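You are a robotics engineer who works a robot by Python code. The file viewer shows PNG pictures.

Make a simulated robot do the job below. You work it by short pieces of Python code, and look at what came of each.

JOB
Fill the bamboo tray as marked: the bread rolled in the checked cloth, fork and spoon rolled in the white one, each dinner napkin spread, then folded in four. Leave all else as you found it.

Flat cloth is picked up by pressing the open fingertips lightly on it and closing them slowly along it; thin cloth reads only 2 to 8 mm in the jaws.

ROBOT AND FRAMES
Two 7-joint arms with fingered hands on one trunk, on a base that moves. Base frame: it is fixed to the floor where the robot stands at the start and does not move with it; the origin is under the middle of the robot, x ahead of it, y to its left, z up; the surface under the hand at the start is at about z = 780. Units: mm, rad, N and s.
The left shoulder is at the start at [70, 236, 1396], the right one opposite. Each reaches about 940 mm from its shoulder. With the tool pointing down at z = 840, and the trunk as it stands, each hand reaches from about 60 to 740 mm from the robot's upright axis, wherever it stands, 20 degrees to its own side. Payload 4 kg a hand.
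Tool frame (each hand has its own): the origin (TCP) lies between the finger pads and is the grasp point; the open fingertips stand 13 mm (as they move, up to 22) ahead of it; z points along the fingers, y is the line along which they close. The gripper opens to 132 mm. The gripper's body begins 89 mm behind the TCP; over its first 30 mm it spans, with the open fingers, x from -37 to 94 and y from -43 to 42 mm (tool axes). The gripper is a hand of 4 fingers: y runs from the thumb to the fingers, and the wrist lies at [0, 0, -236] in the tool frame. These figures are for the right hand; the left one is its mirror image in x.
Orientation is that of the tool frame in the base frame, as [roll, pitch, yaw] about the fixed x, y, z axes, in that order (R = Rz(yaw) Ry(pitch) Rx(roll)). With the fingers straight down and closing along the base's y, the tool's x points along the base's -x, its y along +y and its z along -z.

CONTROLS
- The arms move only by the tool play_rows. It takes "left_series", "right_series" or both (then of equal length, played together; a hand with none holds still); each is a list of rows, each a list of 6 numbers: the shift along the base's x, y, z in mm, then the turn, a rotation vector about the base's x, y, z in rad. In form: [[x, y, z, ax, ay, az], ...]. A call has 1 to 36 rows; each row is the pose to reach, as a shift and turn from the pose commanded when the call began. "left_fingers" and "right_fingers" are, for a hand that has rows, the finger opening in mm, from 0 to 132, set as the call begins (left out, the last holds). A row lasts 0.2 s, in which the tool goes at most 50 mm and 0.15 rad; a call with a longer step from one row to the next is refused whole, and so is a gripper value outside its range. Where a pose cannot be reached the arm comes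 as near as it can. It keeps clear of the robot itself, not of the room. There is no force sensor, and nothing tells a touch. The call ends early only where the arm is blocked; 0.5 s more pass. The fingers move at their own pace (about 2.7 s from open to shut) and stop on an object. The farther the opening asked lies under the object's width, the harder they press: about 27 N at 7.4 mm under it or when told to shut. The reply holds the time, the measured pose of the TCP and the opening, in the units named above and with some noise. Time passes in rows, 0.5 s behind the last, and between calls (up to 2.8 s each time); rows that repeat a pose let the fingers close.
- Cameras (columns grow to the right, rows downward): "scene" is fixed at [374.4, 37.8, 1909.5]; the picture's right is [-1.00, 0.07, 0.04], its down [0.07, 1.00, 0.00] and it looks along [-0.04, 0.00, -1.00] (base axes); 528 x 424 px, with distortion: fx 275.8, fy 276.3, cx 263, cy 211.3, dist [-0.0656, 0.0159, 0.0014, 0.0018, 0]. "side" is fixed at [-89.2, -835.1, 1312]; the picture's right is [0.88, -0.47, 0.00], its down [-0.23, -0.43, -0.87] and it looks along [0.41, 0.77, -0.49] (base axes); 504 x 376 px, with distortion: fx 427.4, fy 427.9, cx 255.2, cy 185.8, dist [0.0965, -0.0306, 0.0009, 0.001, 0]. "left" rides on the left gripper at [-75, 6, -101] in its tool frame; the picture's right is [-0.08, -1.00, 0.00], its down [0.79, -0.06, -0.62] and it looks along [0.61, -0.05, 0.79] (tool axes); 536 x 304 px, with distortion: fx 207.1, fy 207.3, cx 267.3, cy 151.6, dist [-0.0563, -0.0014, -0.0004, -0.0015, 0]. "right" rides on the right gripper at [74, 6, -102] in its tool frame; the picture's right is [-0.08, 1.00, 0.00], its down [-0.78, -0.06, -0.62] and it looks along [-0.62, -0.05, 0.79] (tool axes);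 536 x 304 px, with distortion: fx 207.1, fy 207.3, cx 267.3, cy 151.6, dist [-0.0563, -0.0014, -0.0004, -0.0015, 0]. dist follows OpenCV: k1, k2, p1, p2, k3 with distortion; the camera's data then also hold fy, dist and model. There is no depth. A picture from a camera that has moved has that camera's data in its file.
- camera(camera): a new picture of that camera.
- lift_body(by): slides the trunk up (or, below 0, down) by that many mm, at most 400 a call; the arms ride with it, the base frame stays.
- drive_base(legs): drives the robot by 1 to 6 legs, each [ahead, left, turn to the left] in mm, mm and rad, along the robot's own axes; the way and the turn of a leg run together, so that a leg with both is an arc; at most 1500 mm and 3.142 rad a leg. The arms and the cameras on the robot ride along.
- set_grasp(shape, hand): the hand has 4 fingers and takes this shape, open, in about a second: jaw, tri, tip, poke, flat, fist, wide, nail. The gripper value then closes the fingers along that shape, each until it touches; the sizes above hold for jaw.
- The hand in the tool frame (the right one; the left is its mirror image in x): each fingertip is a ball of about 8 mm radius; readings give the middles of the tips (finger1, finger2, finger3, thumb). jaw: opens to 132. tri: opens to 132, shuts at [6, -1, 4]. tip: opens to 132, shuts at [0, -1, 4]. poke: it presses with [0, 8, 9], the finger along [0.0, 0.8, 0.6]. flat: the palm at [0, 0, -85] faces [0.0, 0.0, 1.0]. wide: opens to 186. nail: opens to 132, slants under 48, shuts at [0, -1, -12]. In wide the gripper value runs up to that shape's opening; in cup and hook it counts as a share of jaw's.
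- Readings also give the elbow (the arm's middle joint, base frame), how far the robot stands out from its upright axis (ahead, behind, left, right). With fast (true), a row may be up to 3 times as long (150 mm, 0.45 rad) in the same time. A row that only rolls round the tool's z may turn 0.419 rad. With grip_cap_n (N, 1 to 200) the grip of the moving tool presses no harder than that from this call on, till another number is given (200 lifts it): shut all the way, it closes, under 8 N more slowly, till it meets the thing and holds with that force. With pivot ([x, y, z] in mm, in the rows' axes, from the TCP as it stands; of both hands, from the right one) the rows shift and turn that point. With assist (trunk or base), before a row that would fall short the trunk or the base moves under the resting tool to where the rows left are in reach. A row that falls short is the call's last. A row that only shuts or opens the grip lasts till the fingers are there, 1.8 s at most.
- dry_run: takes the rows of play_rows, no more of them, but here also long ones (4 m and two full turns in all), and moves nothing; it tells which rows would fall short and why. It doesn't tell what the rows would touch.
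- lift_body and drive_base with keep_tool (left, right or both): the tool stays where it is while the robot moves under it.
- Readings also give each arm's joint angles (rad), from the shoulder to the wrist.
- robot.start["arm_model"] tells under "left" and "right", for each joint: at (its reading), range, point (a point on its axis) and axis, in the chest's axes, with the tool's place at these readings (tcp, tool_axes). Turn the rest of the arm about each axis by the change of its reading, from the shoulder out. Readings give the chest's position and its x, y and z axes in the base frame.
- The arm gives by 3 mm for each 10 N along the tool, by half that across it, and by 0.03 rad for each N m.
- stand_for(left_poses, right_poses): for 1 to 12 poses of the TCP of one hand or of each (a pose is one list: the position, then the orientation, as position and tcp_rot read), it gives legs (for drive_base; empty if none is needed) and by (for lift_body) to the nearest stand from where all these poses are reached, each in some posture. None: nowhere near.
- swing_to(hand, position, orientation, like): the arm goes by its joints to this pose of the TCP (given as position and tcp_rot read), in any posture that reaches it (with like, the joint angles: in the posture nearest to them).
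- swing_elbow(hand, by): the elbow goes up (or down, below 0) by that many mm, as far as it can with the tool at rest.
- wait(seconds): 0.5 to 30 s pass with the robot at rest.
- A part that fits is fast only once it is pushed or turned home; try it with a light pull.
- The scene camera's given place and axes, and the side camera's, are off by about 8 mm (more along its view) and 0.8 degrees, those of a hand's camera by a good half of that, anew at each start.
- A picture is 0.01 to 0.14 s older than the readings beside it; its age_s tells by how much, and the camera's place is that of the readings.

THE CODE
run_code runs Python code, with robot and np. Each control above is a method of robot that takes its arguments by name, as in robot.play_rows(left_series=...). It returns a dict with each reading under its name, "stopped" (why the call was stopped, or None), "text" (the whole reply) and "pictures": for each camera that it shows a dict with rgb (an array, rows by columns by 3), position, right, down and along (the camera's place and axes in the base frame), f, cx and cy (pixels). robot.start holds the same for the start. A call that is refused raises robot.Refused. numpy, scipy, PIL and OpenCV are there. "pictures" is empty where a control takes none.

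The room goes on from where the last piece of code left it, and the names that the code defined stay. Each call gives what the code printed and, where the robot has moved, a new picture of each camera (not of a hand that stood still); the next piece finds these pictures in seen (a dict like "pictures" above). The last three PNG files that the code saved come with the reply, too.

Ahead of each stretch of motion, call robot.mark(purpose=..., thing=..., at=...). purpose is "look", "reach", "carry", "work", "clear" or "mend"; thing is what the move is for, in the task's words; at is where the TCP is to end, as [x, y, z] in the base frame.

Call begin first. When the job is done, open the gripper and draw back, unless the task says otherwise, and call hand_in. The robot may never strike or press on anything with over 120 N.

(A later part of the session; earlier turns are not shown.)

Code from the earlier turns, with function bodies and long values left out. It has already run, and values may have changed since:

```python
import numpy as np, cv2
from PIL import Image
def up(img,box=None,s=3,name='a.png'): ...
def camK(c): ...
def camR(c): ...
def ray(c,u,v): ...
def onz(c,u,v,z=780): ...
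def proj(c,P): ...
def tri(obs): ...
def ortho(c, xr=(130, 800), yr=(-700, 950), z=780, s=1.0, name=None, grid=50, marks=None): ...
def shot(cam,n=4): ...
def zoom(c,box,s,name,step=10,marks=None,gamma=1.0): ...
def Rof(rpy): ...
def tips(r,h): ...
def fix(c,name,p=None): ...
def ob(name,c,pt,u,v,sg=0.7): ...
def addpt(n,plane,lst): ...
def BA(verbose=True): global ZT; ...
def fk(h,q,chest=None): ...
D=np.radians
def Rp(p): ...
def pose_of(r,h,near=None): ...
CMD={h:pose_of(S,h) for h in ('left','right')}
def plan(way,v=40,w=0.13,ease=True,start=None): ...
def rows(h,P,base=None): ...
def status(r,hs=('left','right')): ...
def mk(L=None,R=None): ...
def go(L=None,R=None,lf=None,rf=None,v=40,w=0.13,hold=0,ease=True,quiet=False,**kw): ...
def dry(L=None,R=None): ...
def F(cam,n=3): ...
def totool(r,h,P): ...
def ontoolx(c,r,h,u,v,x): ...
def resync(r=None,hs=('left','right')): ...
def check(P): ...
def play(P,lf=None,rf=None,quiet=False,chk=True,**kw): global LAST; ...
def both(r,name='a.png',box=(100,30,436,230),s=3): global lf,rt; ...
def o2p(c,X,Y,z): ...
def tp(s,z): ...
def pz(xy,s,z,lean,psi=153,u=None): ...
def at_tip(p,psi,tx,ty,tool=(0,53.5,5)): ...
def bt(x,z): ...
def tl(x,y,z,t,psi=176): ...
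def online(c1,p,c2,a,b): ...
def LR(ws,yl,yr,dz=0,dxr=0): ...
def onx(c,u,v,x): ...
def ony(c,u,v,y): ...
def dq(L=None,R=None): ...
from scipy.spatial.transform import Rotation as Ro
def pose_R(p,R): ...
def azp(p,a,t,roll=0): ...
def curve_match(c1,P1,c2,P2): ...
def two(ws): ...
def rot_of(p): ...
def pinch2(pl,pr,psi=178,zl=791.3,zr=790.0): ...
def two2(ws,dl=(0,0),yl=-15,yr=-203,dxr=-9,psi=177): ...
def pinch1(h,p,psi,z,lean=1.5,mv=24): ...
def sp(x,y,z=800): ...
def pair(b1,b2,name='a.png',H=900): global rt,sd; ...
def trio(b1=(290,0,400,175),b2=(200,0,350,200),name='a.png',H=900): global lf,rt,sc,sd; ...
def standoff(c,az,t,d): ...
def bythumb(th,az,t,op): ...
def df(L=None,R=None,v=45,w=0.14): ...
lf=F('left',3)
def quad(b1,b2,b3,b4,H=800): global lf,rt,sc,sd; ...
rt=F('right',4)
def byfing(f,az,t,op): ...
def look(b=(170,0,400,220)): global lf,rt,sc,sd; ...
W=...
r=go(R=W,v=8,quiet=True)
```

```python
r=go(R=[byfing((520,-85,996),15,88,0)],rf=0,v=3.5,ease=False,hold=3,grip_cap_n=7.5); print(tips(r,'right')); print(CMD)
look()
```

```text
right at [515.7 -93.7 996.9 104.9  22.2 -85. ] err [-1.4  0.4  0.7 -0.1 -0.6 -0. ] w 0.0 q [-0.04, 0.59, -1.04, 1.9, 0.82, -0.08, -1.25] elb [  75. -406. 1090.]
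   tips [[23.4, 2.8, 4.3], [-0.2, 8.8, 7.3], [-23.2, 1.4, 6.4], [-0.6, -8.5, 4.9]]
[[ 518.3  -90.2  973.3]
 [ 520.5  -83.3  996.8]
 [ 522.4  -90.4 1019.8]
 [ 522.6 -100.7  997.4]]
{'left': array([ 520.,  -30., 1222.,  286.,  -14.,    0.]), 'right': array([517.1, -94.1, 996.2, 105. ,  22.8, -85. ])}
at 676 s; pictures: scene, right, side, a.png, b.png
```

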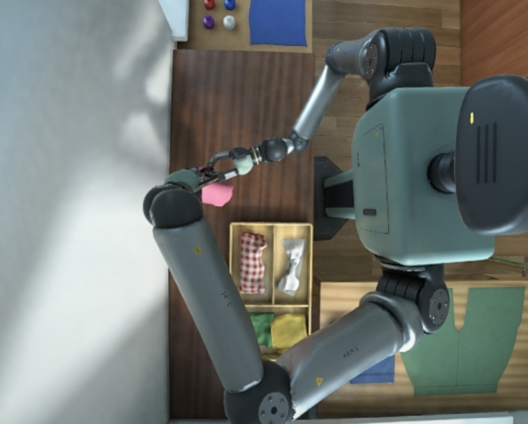

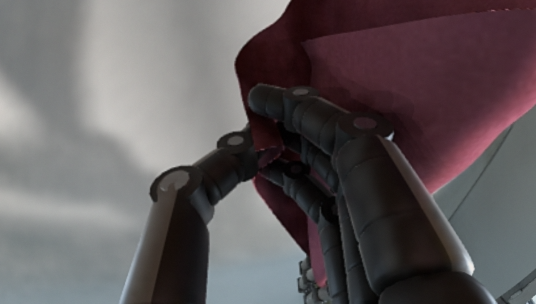

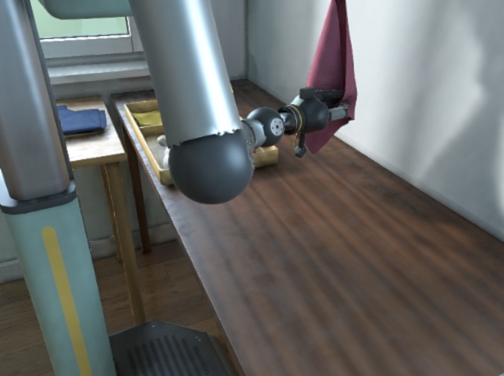

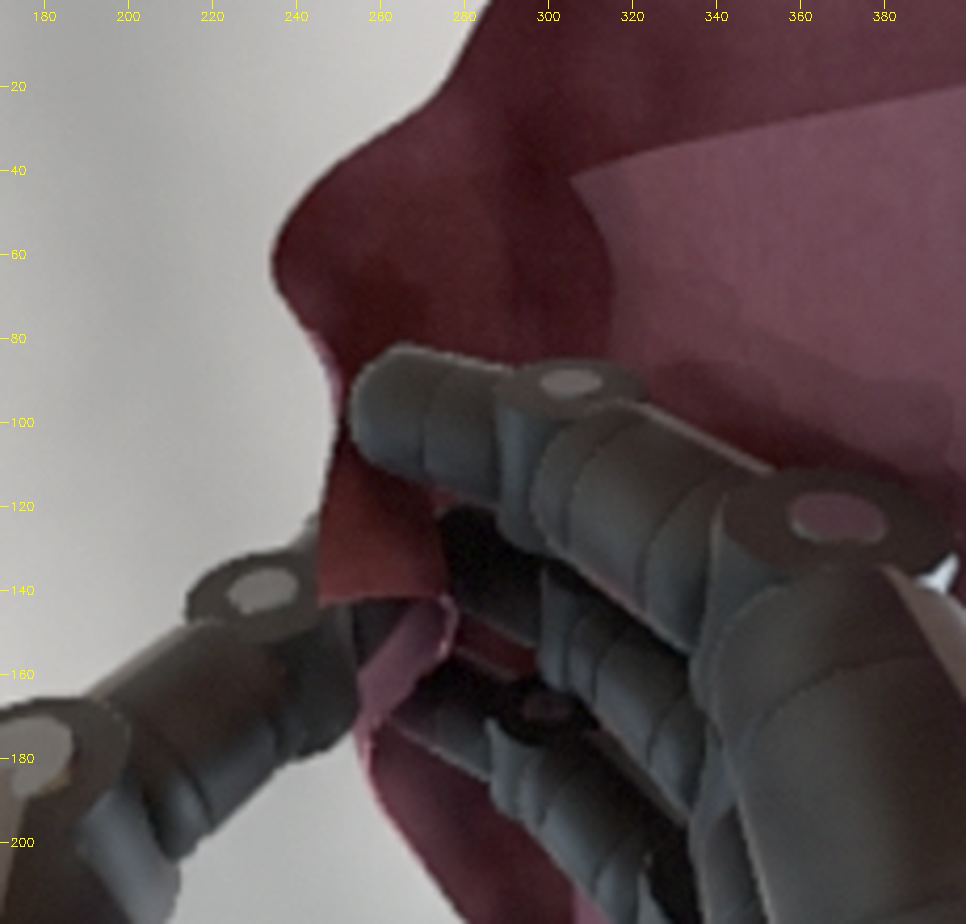

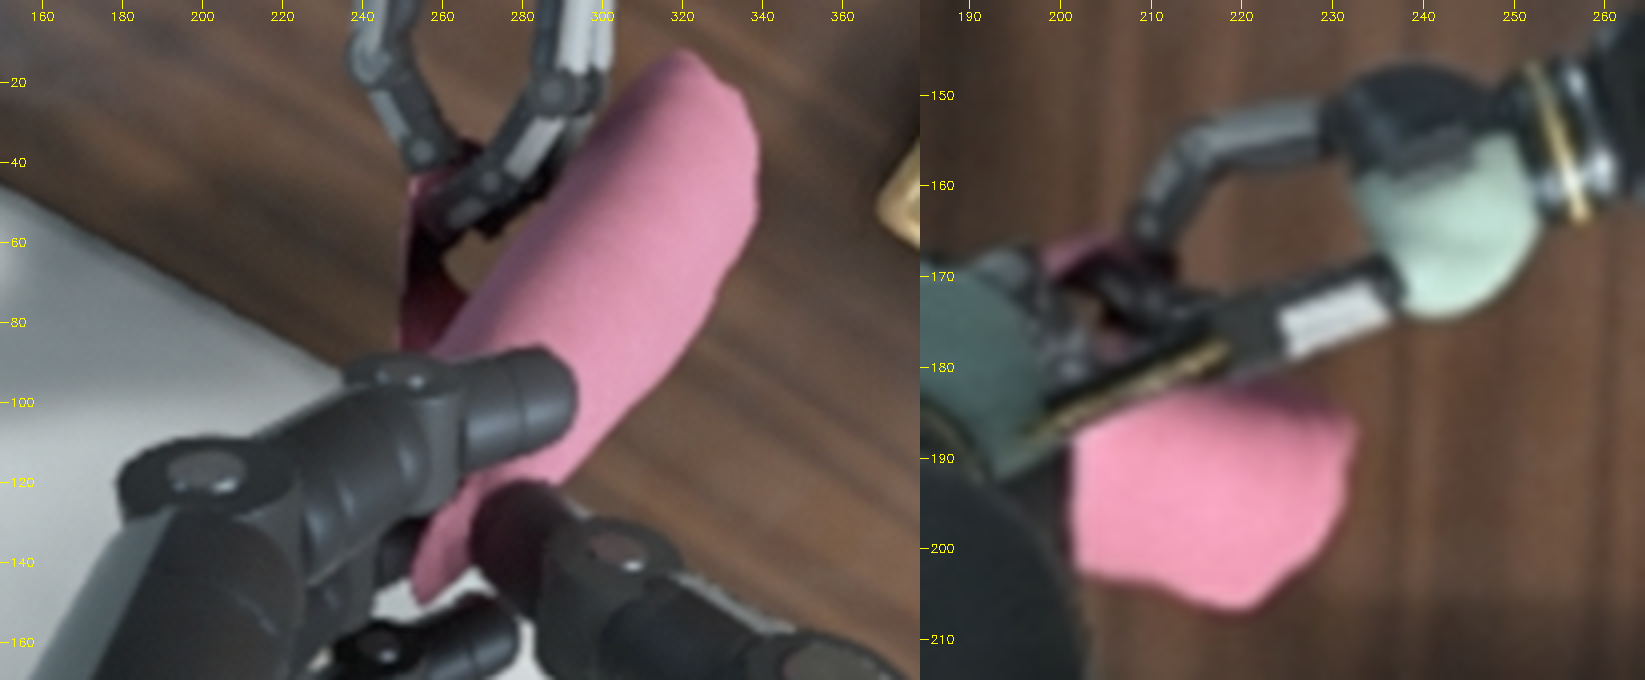

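```python
L0=CMD['left'].copy(); R0=CMD['right'].copy()
Ls=[];Rs=[]
for s in (0.2,0.4,0.6,0.8,1.0):
    th=D(16+74*s); d=np.interp(s,[0,0.2,0.8,1],[234,224,224,232])
    pl=np.array([520-30*s,-30-5*s,np.interp(s,[0,.4,1],[1222,1212,1150])])
    pr=pl+d*np.array([0,-np.sin(th),-np.cos(th)])
    Ls.append([*pl,286-106*s,-14-22*s,0])
    az=15+75*min(1,s*1.15); t=88-66*s
    Rm=Ro.from_euler('z',az-90,degrees=True).as_matrix()@Rp([0,0,0,180,t,0])
    Rs.append(pose_R(pr,Rm))
print(np.round(Ls,1)); print(np.round(Rs,1))
print(df(L=Ls,R=Rs))
```

```text
[[ 514.   -31.  1217.   264.8  -18.4    0. ]
 [ 508.   -32.  1212.   243.6  -22.8    0. ]
 [ 502.   -33.  1191.3  222.4  -27.2    0. ]
 [ 496.   -34.  1170.7  201.2  -31.6    0. ]
 [ 490.   -35.  1150.   180.   -36.     0. ]]
[[ 514.  -145.7 1024.6  122.2   39.9  -63.3]
 [ 508.  -192.  1055.3  139.5   46.8  -40. ]
 [ 502.  -227.8 1080.7  156.8   44.5  -19.1]
 [ 496.  -250.6 1113.4  174.    35.    -3.7]
 [ 490.  -267.  1150.   180.    22.     0. ]]
('OK', 17)
at 680 s; pictures: scene, side
```

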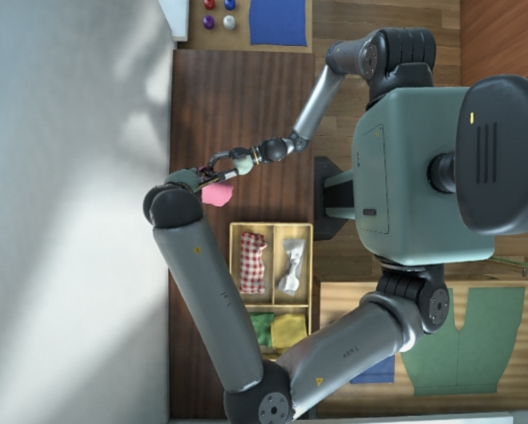

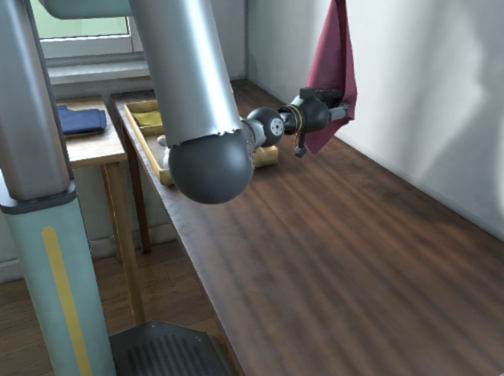

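```python
robot.mark(purpose='work',thing='pink napkin, spread it',at=[490,-267,1150])
r=go(L=Ls,R=Rs,v=22,w=0.09,hold=2)
sd=F('side',1); sc=F('scene',1); lf=F('left',1); rt=F('right',1)
zoom(sd,(250,0,480,220),4,'a.png',step=20,gamma=.8)
```

```text
left at [ 489.7  -35.  1150.5  180.3  -35.9   -0. ] err [-0.3  0.   0.5  0.3  0.1 -0. ] w 0.0 q [1.95, 0.56, -2.04, 1.97, -0.57, 0.27, -0.04] elb [ 365.  395. 1497.]
   tips [[-22.7, -2.8, 3.8], [0.6, 9.3, 7.4], [23.7, -0.2, 4.6], [0.1, -5.1, 2.1]]
right at [ 490.9 -267.8 1150.8  180.6   22.1   -0. ] err [ 0.9 -0.8  0.8  0.6  0.1 -0. ] w 0.0 q [1.55, 1.13, -1.38, 1.89, -1.46, 0.31, -0.77] elb [ 246. -537. 1399.]
   tips [[22.3, -0.5, 3.6], [0.4, 9.2, 8.1], [-23.0, -4.2, 3.0], [0.6, -5.2, 4.1]]
at 687 s; pictures: scene, right, left, side, a.png
```

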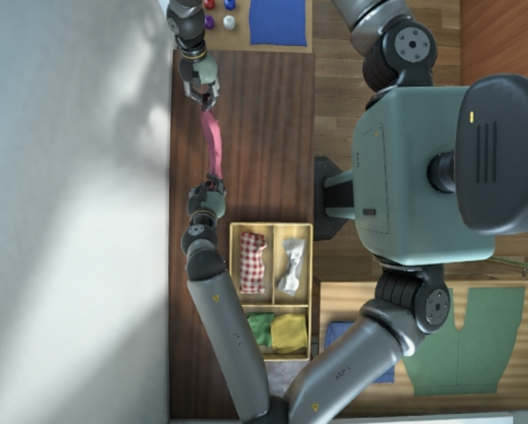

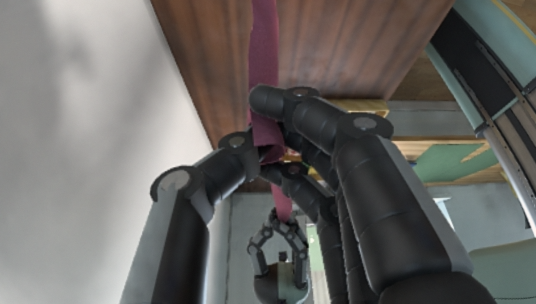

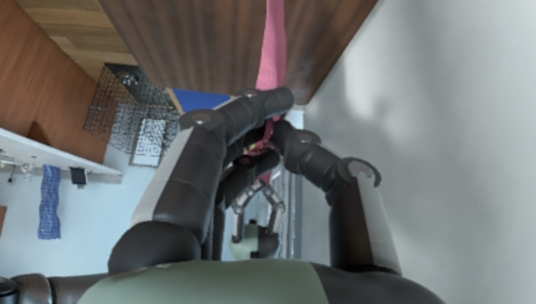

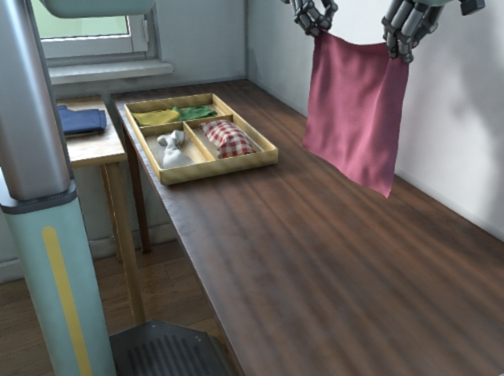

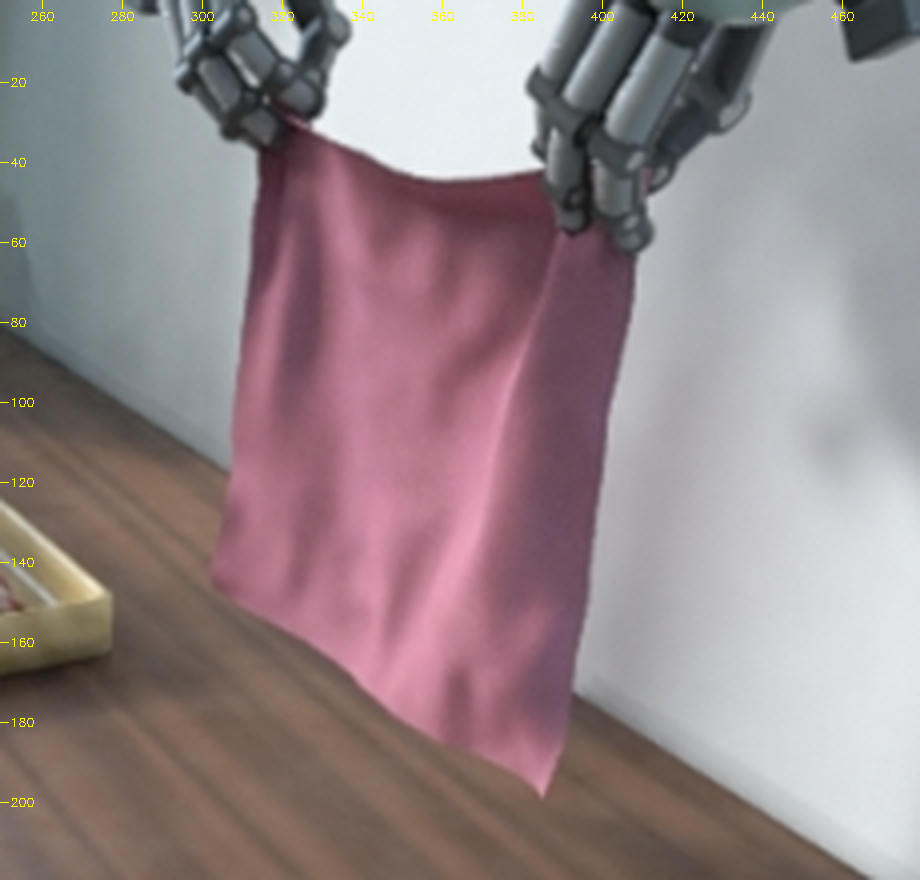

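```python
for u,v in [(302,146),(385,199),(340,170),(360,44),(315,36),(408,63)]:
    print((u,v),[np.round(onx(sd,u,v,x),0) for x in (470,490,510)])
a=zoom(rt,(200,0,340,160),5,None,step=20,gamma=.8); b=zoom(lf,(200,0,340,160),5,None,step=20,gamma=.8)
Image.fromarray(np.hstack([a,b])).save('a.png')
zoom(sc,(185,90,245,200),8,'b.png',step=10)
for p in [(490,-10,875),(490,-290,875),(490,-150,875)]: print(proj(rt,np.array(p,float)),proj(lf,np.array(p,float)),proj(sc,np.array(p,float)))
```

```text
(302, 146) [array([470., -20., 876.]), array([490.,   9., 860.]), array([510.,  38., 844.])]
(385, 199) [array([ 470., -313.,  879.]), array([ 490., -294.,  863.]), array([ 510., -276.,  848.])]
(340, 170) [array([ 470., -173.,  878.]), array([ 490., -149.,  863.]), array([ 510., -125.,  847.])]
(360, 44) [array([ 470., -188., 1148.]), array([ 490., -165., 1142.]), array([ 510., -142., 1136.])]
(315, 36) [array([ 470.,  -44., 1139.]), array([ 490.,  -16., 1133.]), array([ 510.,   13., 1127.])]
(408, 63) [array([ 470., -310., 1138.]), array([ 490., -291., 1132.]), array([ 510., -272., 1126.])]
[[272.  100.1]] [[ 283.5 -123.1]] [[221.2 196.9]]
[[260.4 -59.4]] [[266.   58.4]] [[217.2 123. ]]
[[268.   43.9]] [[271.7  -2.3]] [[219.1 159.8]]
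at 687 s; pictures: a.png, b.png
```

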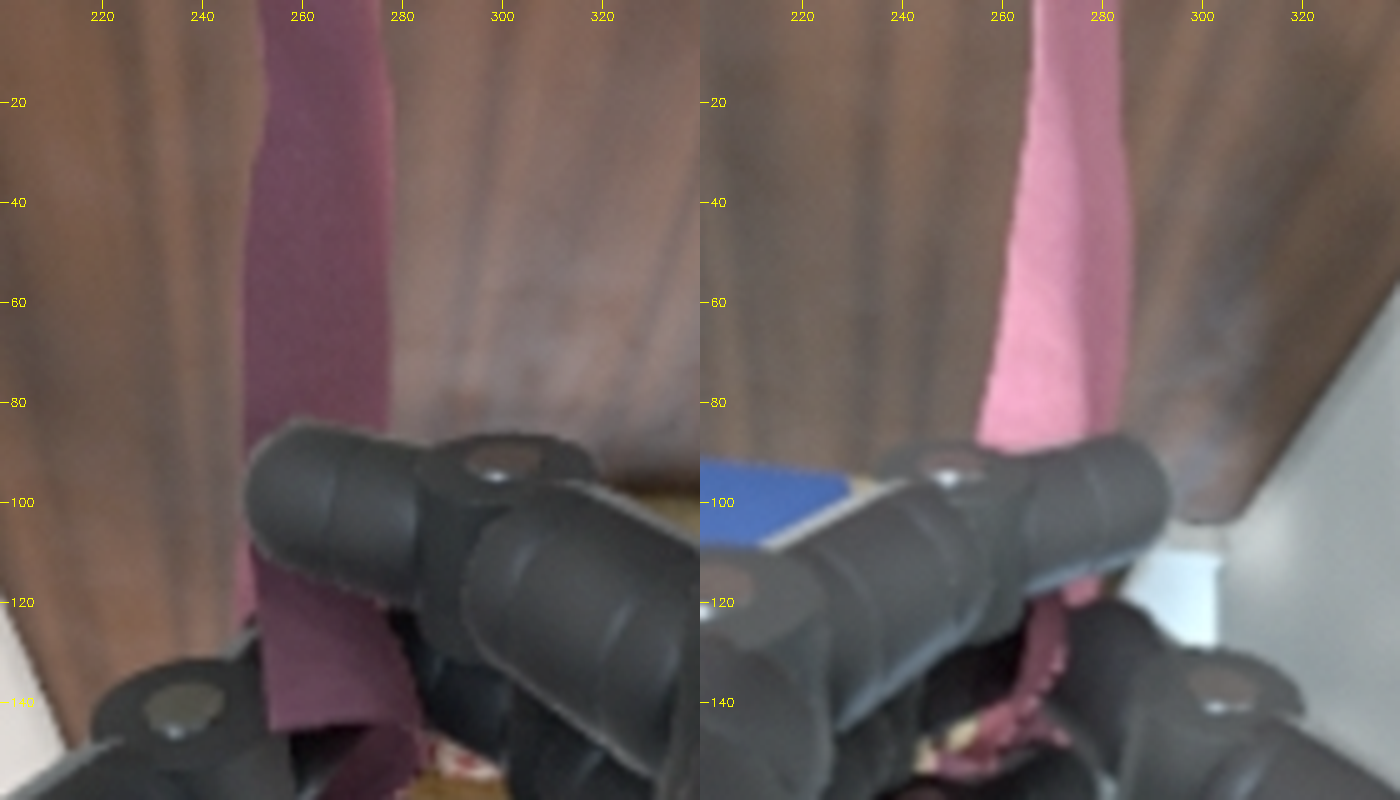

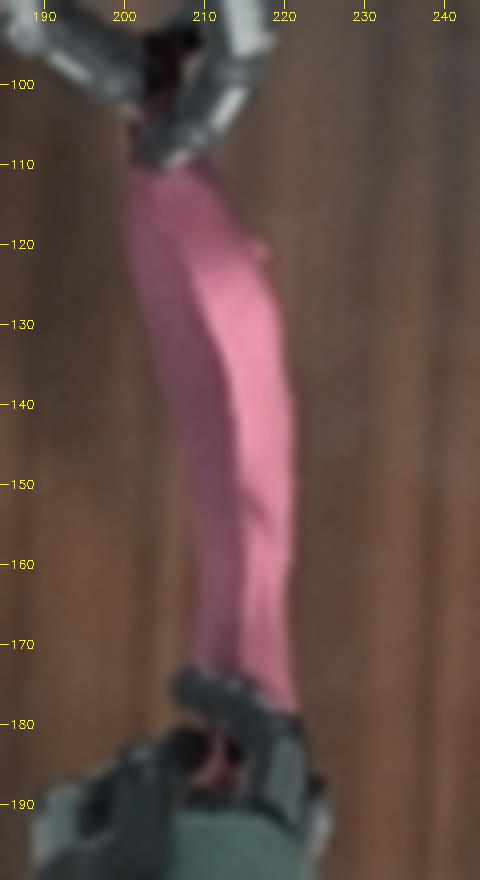

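```python
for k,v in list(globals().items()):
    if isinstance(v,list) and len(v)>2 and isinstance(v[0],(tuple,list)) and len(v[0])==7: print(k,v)
yc=-145
wsP=[(560,1128,120,34,21,0,yc-3),(603,1096,121,32,20,0,yc),(582,1056,121,30,19,-3,yc),(497,990,121,27,17,-10,yc),(390,880,121,22,14,-18,yc),(340,824,121,18,12,-23,yc),(322,809,121,16,10,-24,yc)]
print(df(**two(wsP)))
for h,p in (('left',two(wsP)['L'][-1]),('right',two(wsP)['R'][-1])):
    Rm=Rp(p)
    print(h,[np.round(np.array(p[:3])+Rm@np.array(q),1) for q in ([23,-2,4],[0,9,8],[-23,-2,4],[0,-5,4],[23,25,9],[-23,25,9],[0,-27,9],[23,45,-35],[-23,45,-35])])
```

```text
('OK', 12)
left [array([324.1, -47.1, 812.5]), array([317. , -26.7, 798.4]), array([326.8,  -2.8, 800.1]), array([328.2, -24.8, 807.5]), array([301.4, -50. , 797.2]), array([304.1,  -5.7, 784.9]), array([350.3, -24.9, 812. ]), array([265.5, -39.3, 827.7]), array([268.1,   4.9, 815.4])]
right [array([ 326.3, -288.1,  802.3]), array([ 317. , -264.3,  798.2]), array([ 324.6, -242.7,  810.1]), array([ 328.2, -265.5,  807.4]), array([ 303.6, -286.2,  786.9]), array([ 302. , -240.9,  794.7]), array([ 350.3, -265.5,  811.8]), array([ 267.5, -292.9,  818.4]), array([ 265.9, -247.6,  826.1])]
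at 687 s; pictures: scene, side
```

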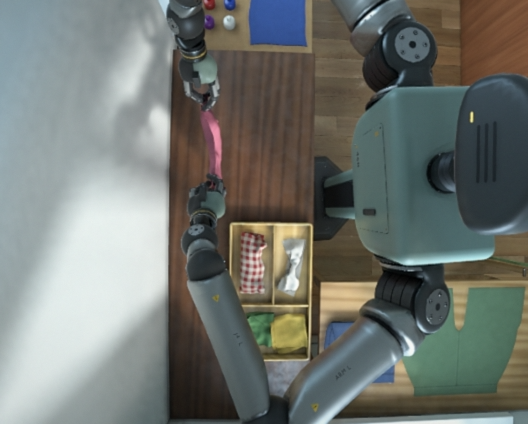

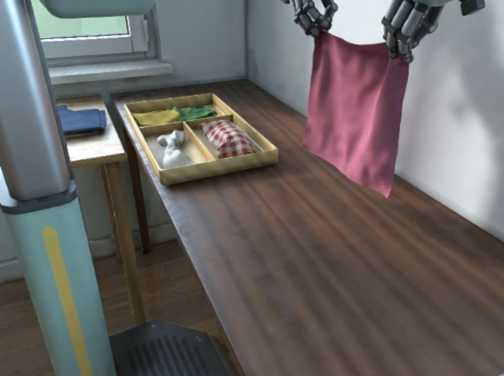

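```python
robot.mark(purpose='work',thing='pink napkin, lay it spread',at=[322,-24,811])
r=go(**two(wsP[:2]),v=20,hold=1,quiet=True)
sd=F('side',1); sc=F('scene',1)
zoom(sd,(290,20,504,240),4,'a.png',step=20,gamma=.8)
zoom(sc,(165,90,235,210),7,'b.png',step=10)
```

```text
at 690 s; pictures: scene, right, left, side, a.png, b.png
```

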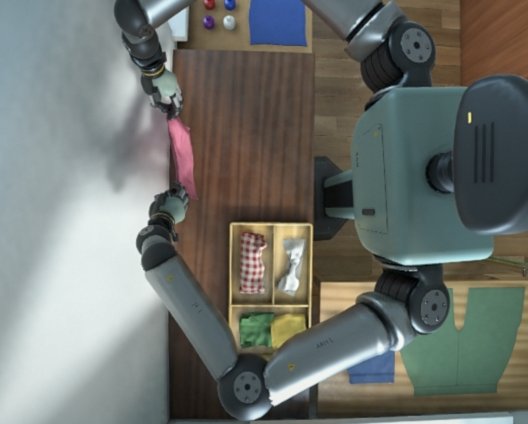

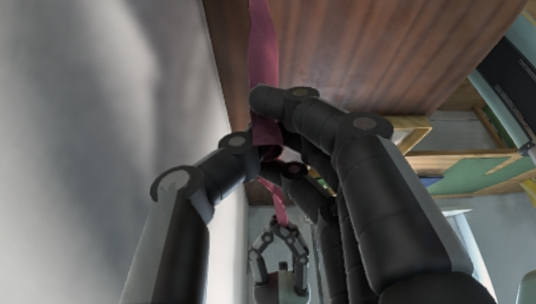

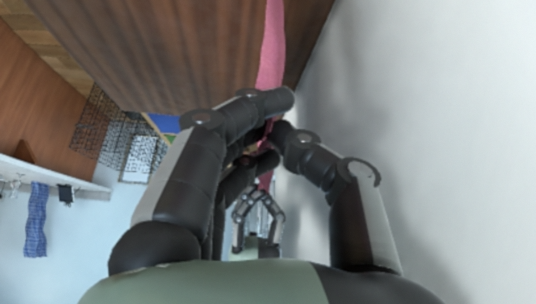

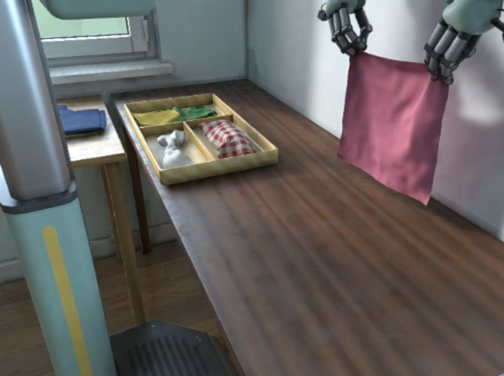

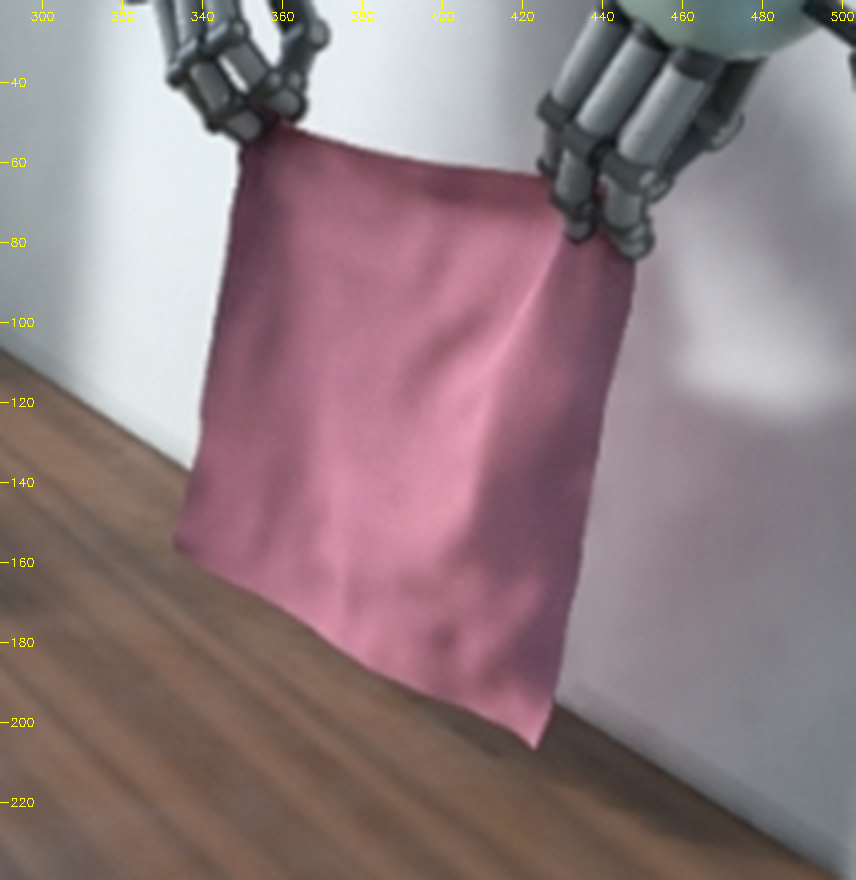

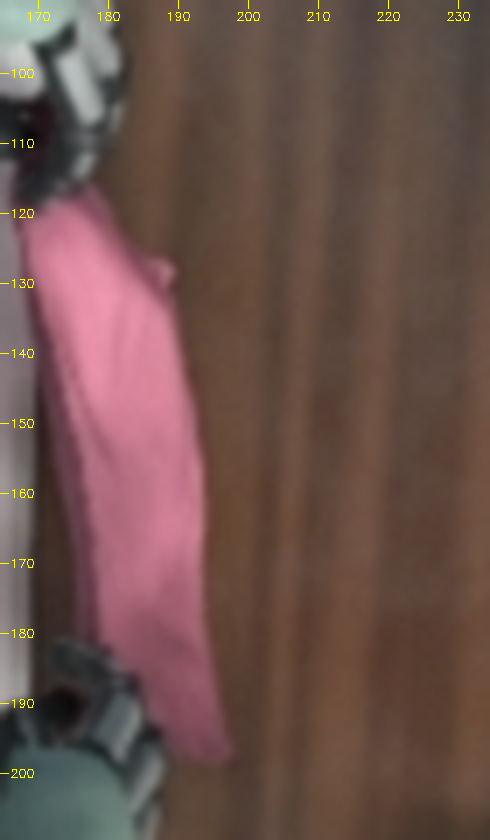

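```python
print(tri([(sd,332.5,156),(sc,198,198.5)]),tri([(sd,423,207),(sc,190,128)]))
print([np.round(onz(sc,u,v,812)) for u,v in [(189,135),(192,147),(194,160),(194,175),(196,188)]])
```

```text
(array([584.4,  -8.8, 818.4]), [5.194065132313327, 5.194065132313338]) (array([ 606.2, -295.6,  811.1]), [1.0919483236915326, 1.0919483236917344])
[array([ 612., -268.,  812.]), array([ 603., -219.,  812.]), array([ 597., -167.,  812.]), array([ 601., -107.,  812.]), array([596., -54., 812.])]
at 690 s; pictures: none, as the robot has not moved
```

```python
wsP=[(592,1074,121,31,19,-2,yc),(562,1046,121,29,18,-5,yc),(495,988,121,25,16,-10,yc),(390,880,121,18,12,-18,yc),(340,825,121,12,8,-23,yc),(320,811,121,10,6,-24,yc)]
r=go(**two(wsP[:3]),v=18,quiet=True)
sd=F('side',1); sc=F('scene',1)
zoom(sd,(270,50,490,270),4,'a.png',step=20,gamma=.8)
zoom(sc,(165,100,255,215),7,'b.png',step=10)
```

```text
at 693 s; pictures: scene, right, left, side, a.png, b.png
```

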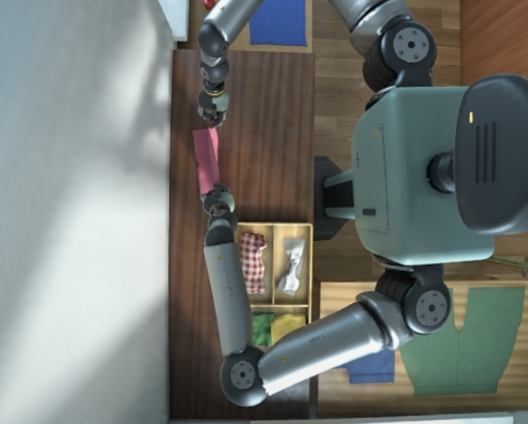

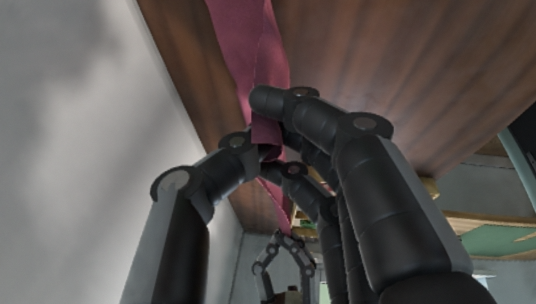

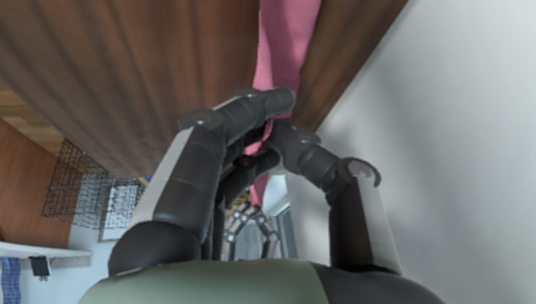

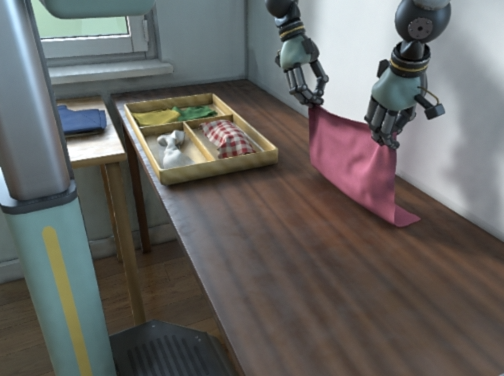

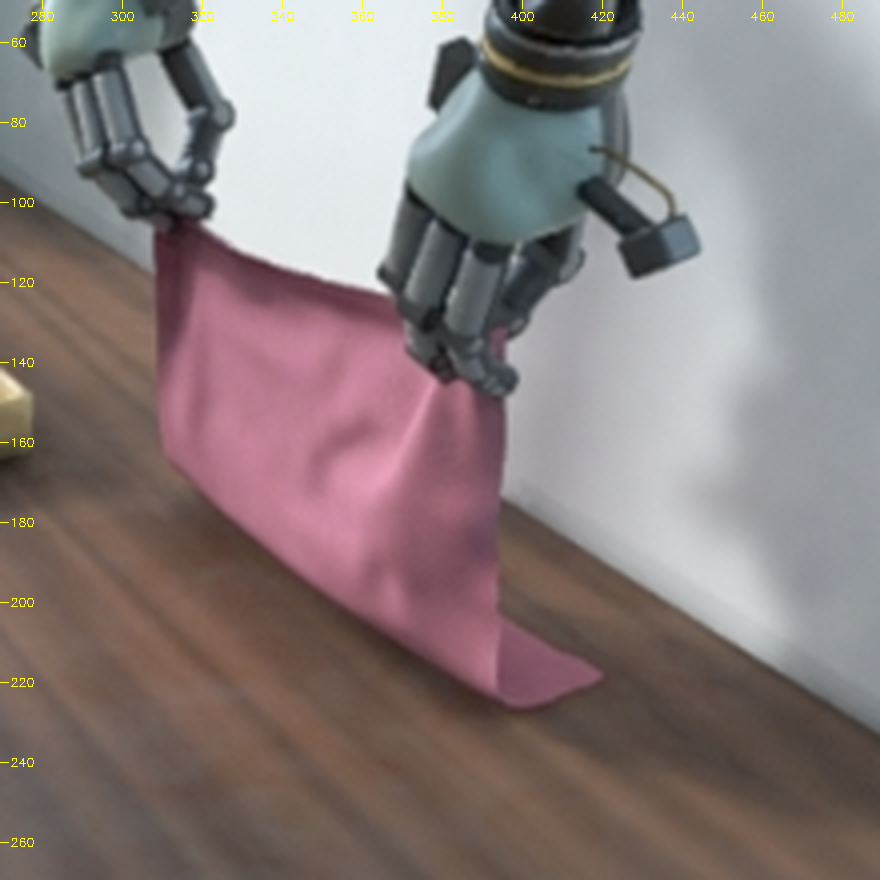

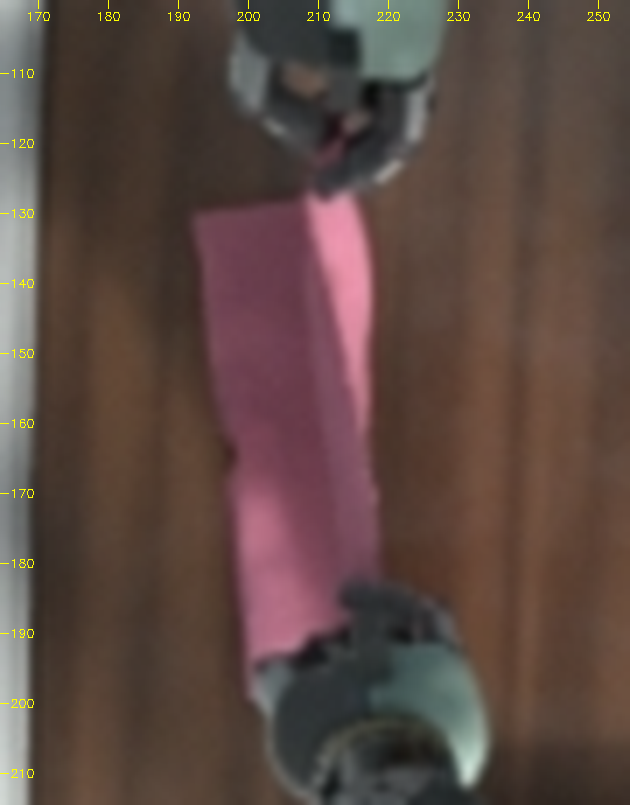

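```python
T=two(wsP[3:])
for i,d in enumerate((8,12,13)): T['L'][i][0]-=d
for i,d in enumerate((2,2,2)): T['R'][i][0]+=d
print(df(**T))
r=go(**T,v=20)
sd=F('side',2); sc=F('scene',2)
zoom(sd,(210,120,450,300),4,'a.png',step=20,gamma=.8)
zoom(sc,(180,105,290,215),7,'b.png',step=10)
```

```text
('OK', 6)
left at [306.7 -24.2 811.9 179.9 -10.2 -23.9] err [-0.3 -0.2  0.9 -0.1 -0.2  0.1] w 0.0 q [1.08, 0.11, -2.23, 1.89, -0.82, -1.11, 0.02] elb [ 365.  250. 1219.]
   tips [[-22.7, -2.8, 3.8], [0.6, 9.3, 7.4], [23.7, -0.2, 4.6], [0.1, -5.1, 2.1]]
right at [ 322.3 -266.3  812.4  180.5    6.3  -24. ] err [ 0.3 -0.3  1.4  0.5  0.3 -0. ] w 0.0 q [0.88, 1.16, -2.16, 2.11, 0.16, -0.8, -1.46] elb [ 181. -544. 1277.]
   tips [[22.3, -0.5, 3.6], [0.4, 9.2, 8.1], [-23.0, -4.2, 3.0], [-0.1, -4.4, 5.0]]
at 697 s; pictures: scene, right, left, side, a.png, b.png
```

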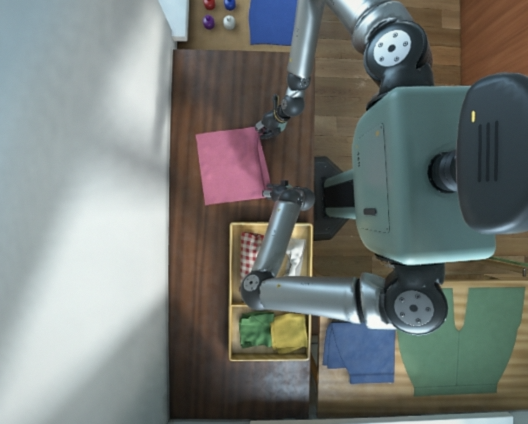

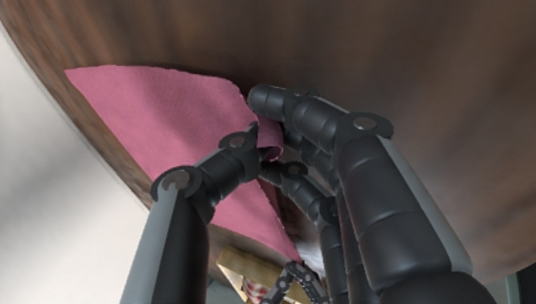

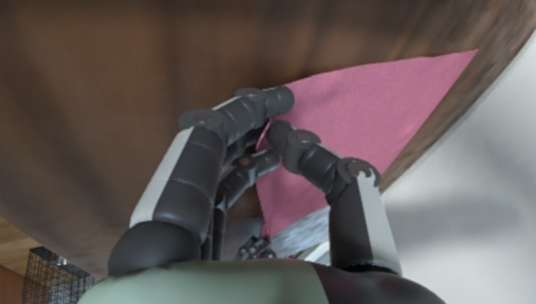

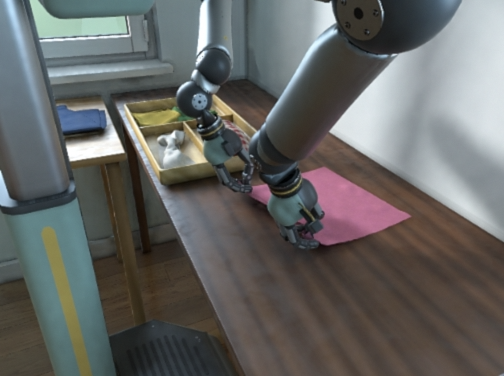

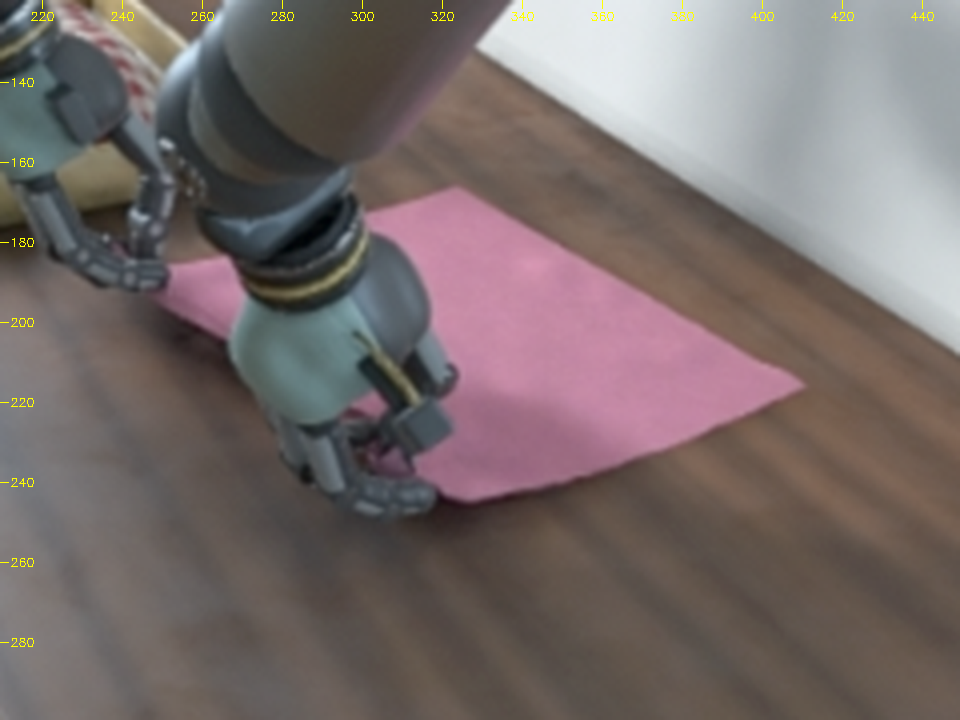

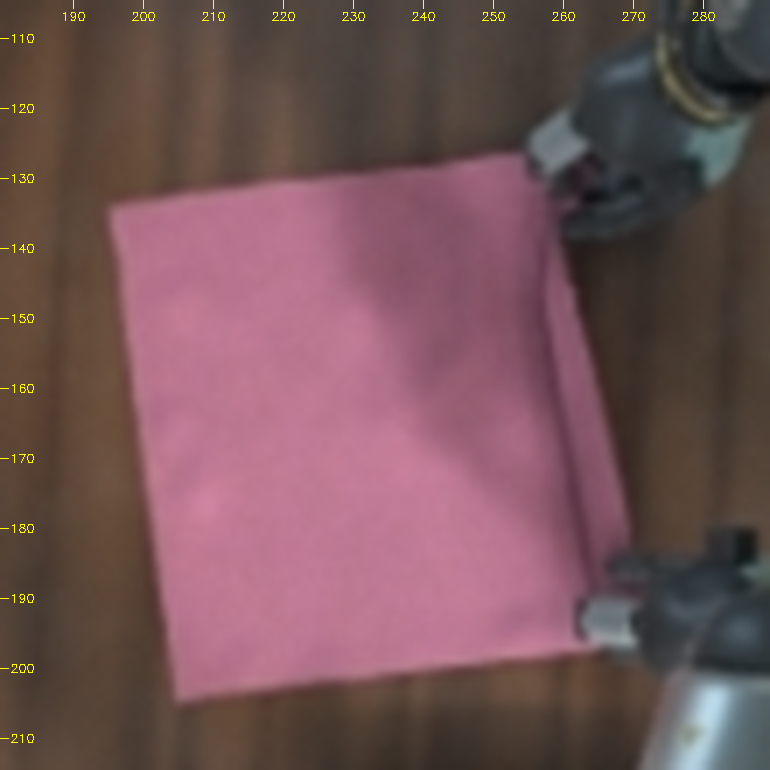

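```python
rt=F('right',3); lf=F('left',3)
a=zoom(rt,(200,130,350,300),5,None,step=20,gamma=.65); b=zoom(lf,(200,130,350,300),5,None,step=20,gamma=.7)
Image.fromarray(np.hstack([a,b])).save('a.png')
```

```text
at 697 s; pictures: a.png
```

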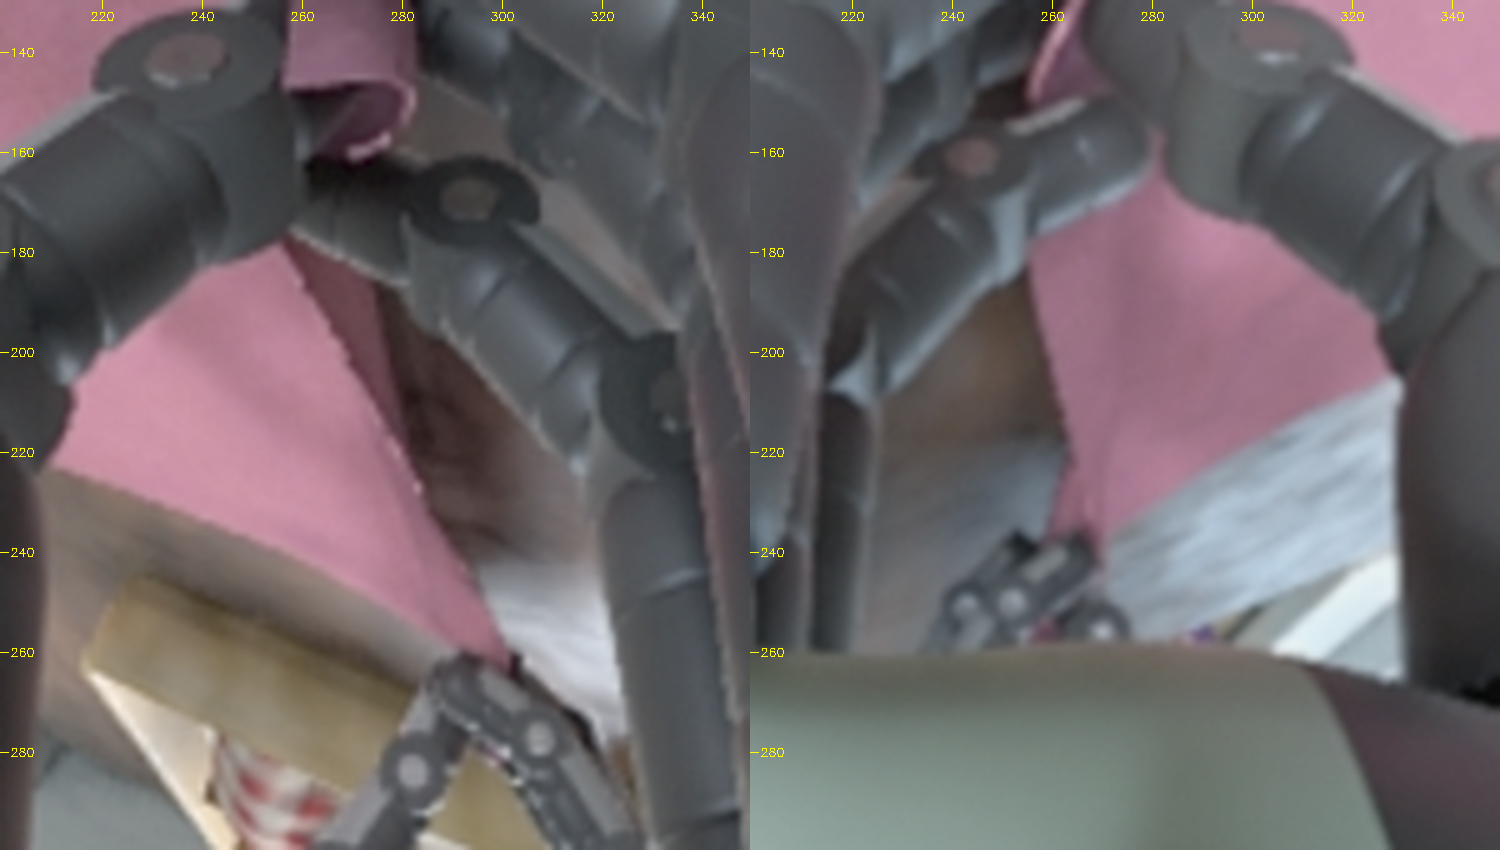

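```python
robot.mark(purpose='clear',thing='pink napkin',at=[300,-30,870])
L0=CMD['left'].copy(); R0=CMD['right'].copy()
def sh(p,dx,dy,dz,tx=None,ty=None,h=None):
    q=p.copy(); q[:3]+=[dx,dy,dz]
    if tx is not None: q[4]=tx
    if ty is not None: q[5]=ty
    if h is not None: q[3]=h
    return list(q)
r=go(L=[sh(L0,-18,0,0)],R=[sh(R0,-18,0,0)],lf=34,rf=34,v=4.5,ease=False,hold=1,quiet=True)
print(tips(r,'left'),tips(r,'right'))
Lw=[sh(L0,-40,0,4,-8,-20),sh(L0,-48,0,22,-5,-14),sh(L0,-20,-4,62,0,-4,184)]
Rw=[sh(R0,-40,0,4,5,-20),sh(R0,-48,0,22,3,-14),sh(R0,-20,8,62,0,-4,184)]
print(df(L=Lw,R=Rw))
r=go(L=Lw,R=Rw,v=14,quiet=True)
sd=F('side',2); sc=F('scene',2); rt=F('right',2); lf=F('left',2)
zoom(sc,(180,105,290,215),7,'b.png',step=10)
```

```text
[[270.1  -2.1 792.5]
 [268.6 -25.  796.4]
 [267.5 -47.5 800.8]
 [314.2 -22.9 818.1]] [[ 283.6 -288.6  793.6]
 [ 282.8 -266.4  796.5]
 [ 282.8 -242.7  797.7]
 [ 330.  -267.2  817.7]]
('OK', 3)
at 700 s; pictures: scene, right, left, side, b.png
```

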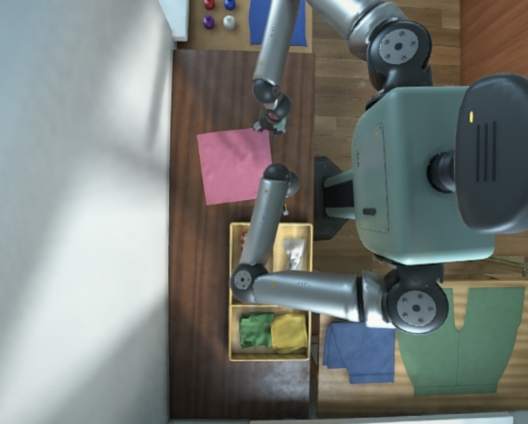

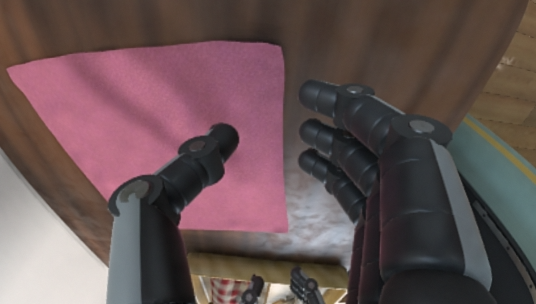

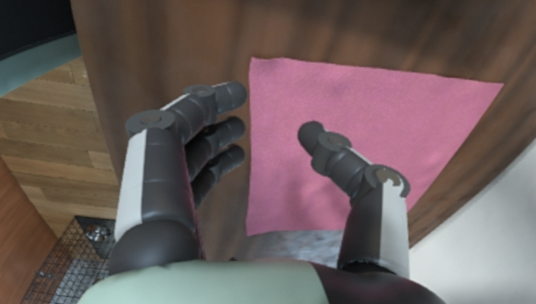

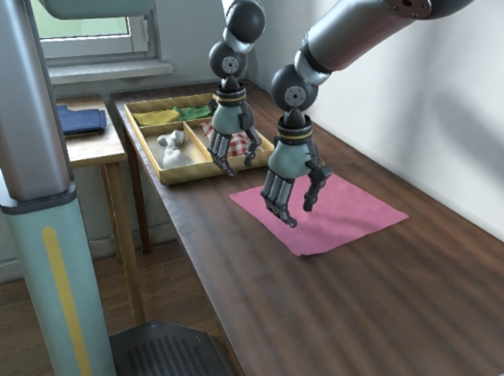

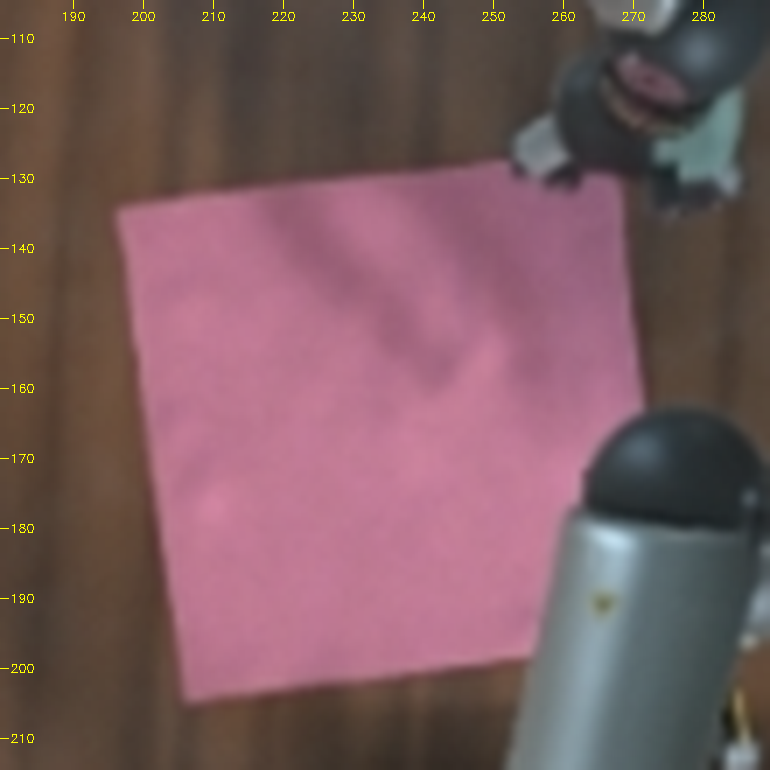

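```python
zoom(rt,(0,20,320,250),4,'a.png',step=20,gamma=.9); zoom(lf,(220,30,536,260),4,'b.png',step=20,gamma=.9)
z=782
print('right FR,NR,NL',[np.round(onz(rt,u,v,z),1) for u,v in [(7,68),(282,46),(288,232),(150,47)]])
print('left NL,FL,NR',[np.round(onz(lf,u,v,z),1) for u,v in [(251,57),(504,84),(246,236),(380,69)]])
print('scene',[np.round(onz(sc,u,v,z),1) for u,v in [(196.3,134.3),(268,129.5),(206,205)]])
print('side',[np.round(onz(sd,u,v,z),1) for u,v in [(409,216),(296,254),(229,195)]])
```

```text
right FR,NR,NL [array([ 589.3, -277.3,  782. ]), array([ 292.8, -290.2,  782. ]), array([270.8,  -7.2, 782. ]), array([ 409.8, -289.6,  782. ])]
left NL,FL,NR [array([273.9,  -6.7, 782. ]), array([566.1,  14.8, 782. ]), array([ 297.6, -314. ,  782. ]), array([400.9,   1.5, 782. ])]
scene [array([ 588.6, -277.5,  782. ]), array([ 292.2, -281.8,  782. ]), array([564.7,  15.1, 782. ])]
side [array([ 589.3, -277.5,  782. ]), array([ 294.8, -275.3,  782. ]), array([272.9,  -6.8, 782. ])]
at 700 s; pictures: a.png, b.png
```

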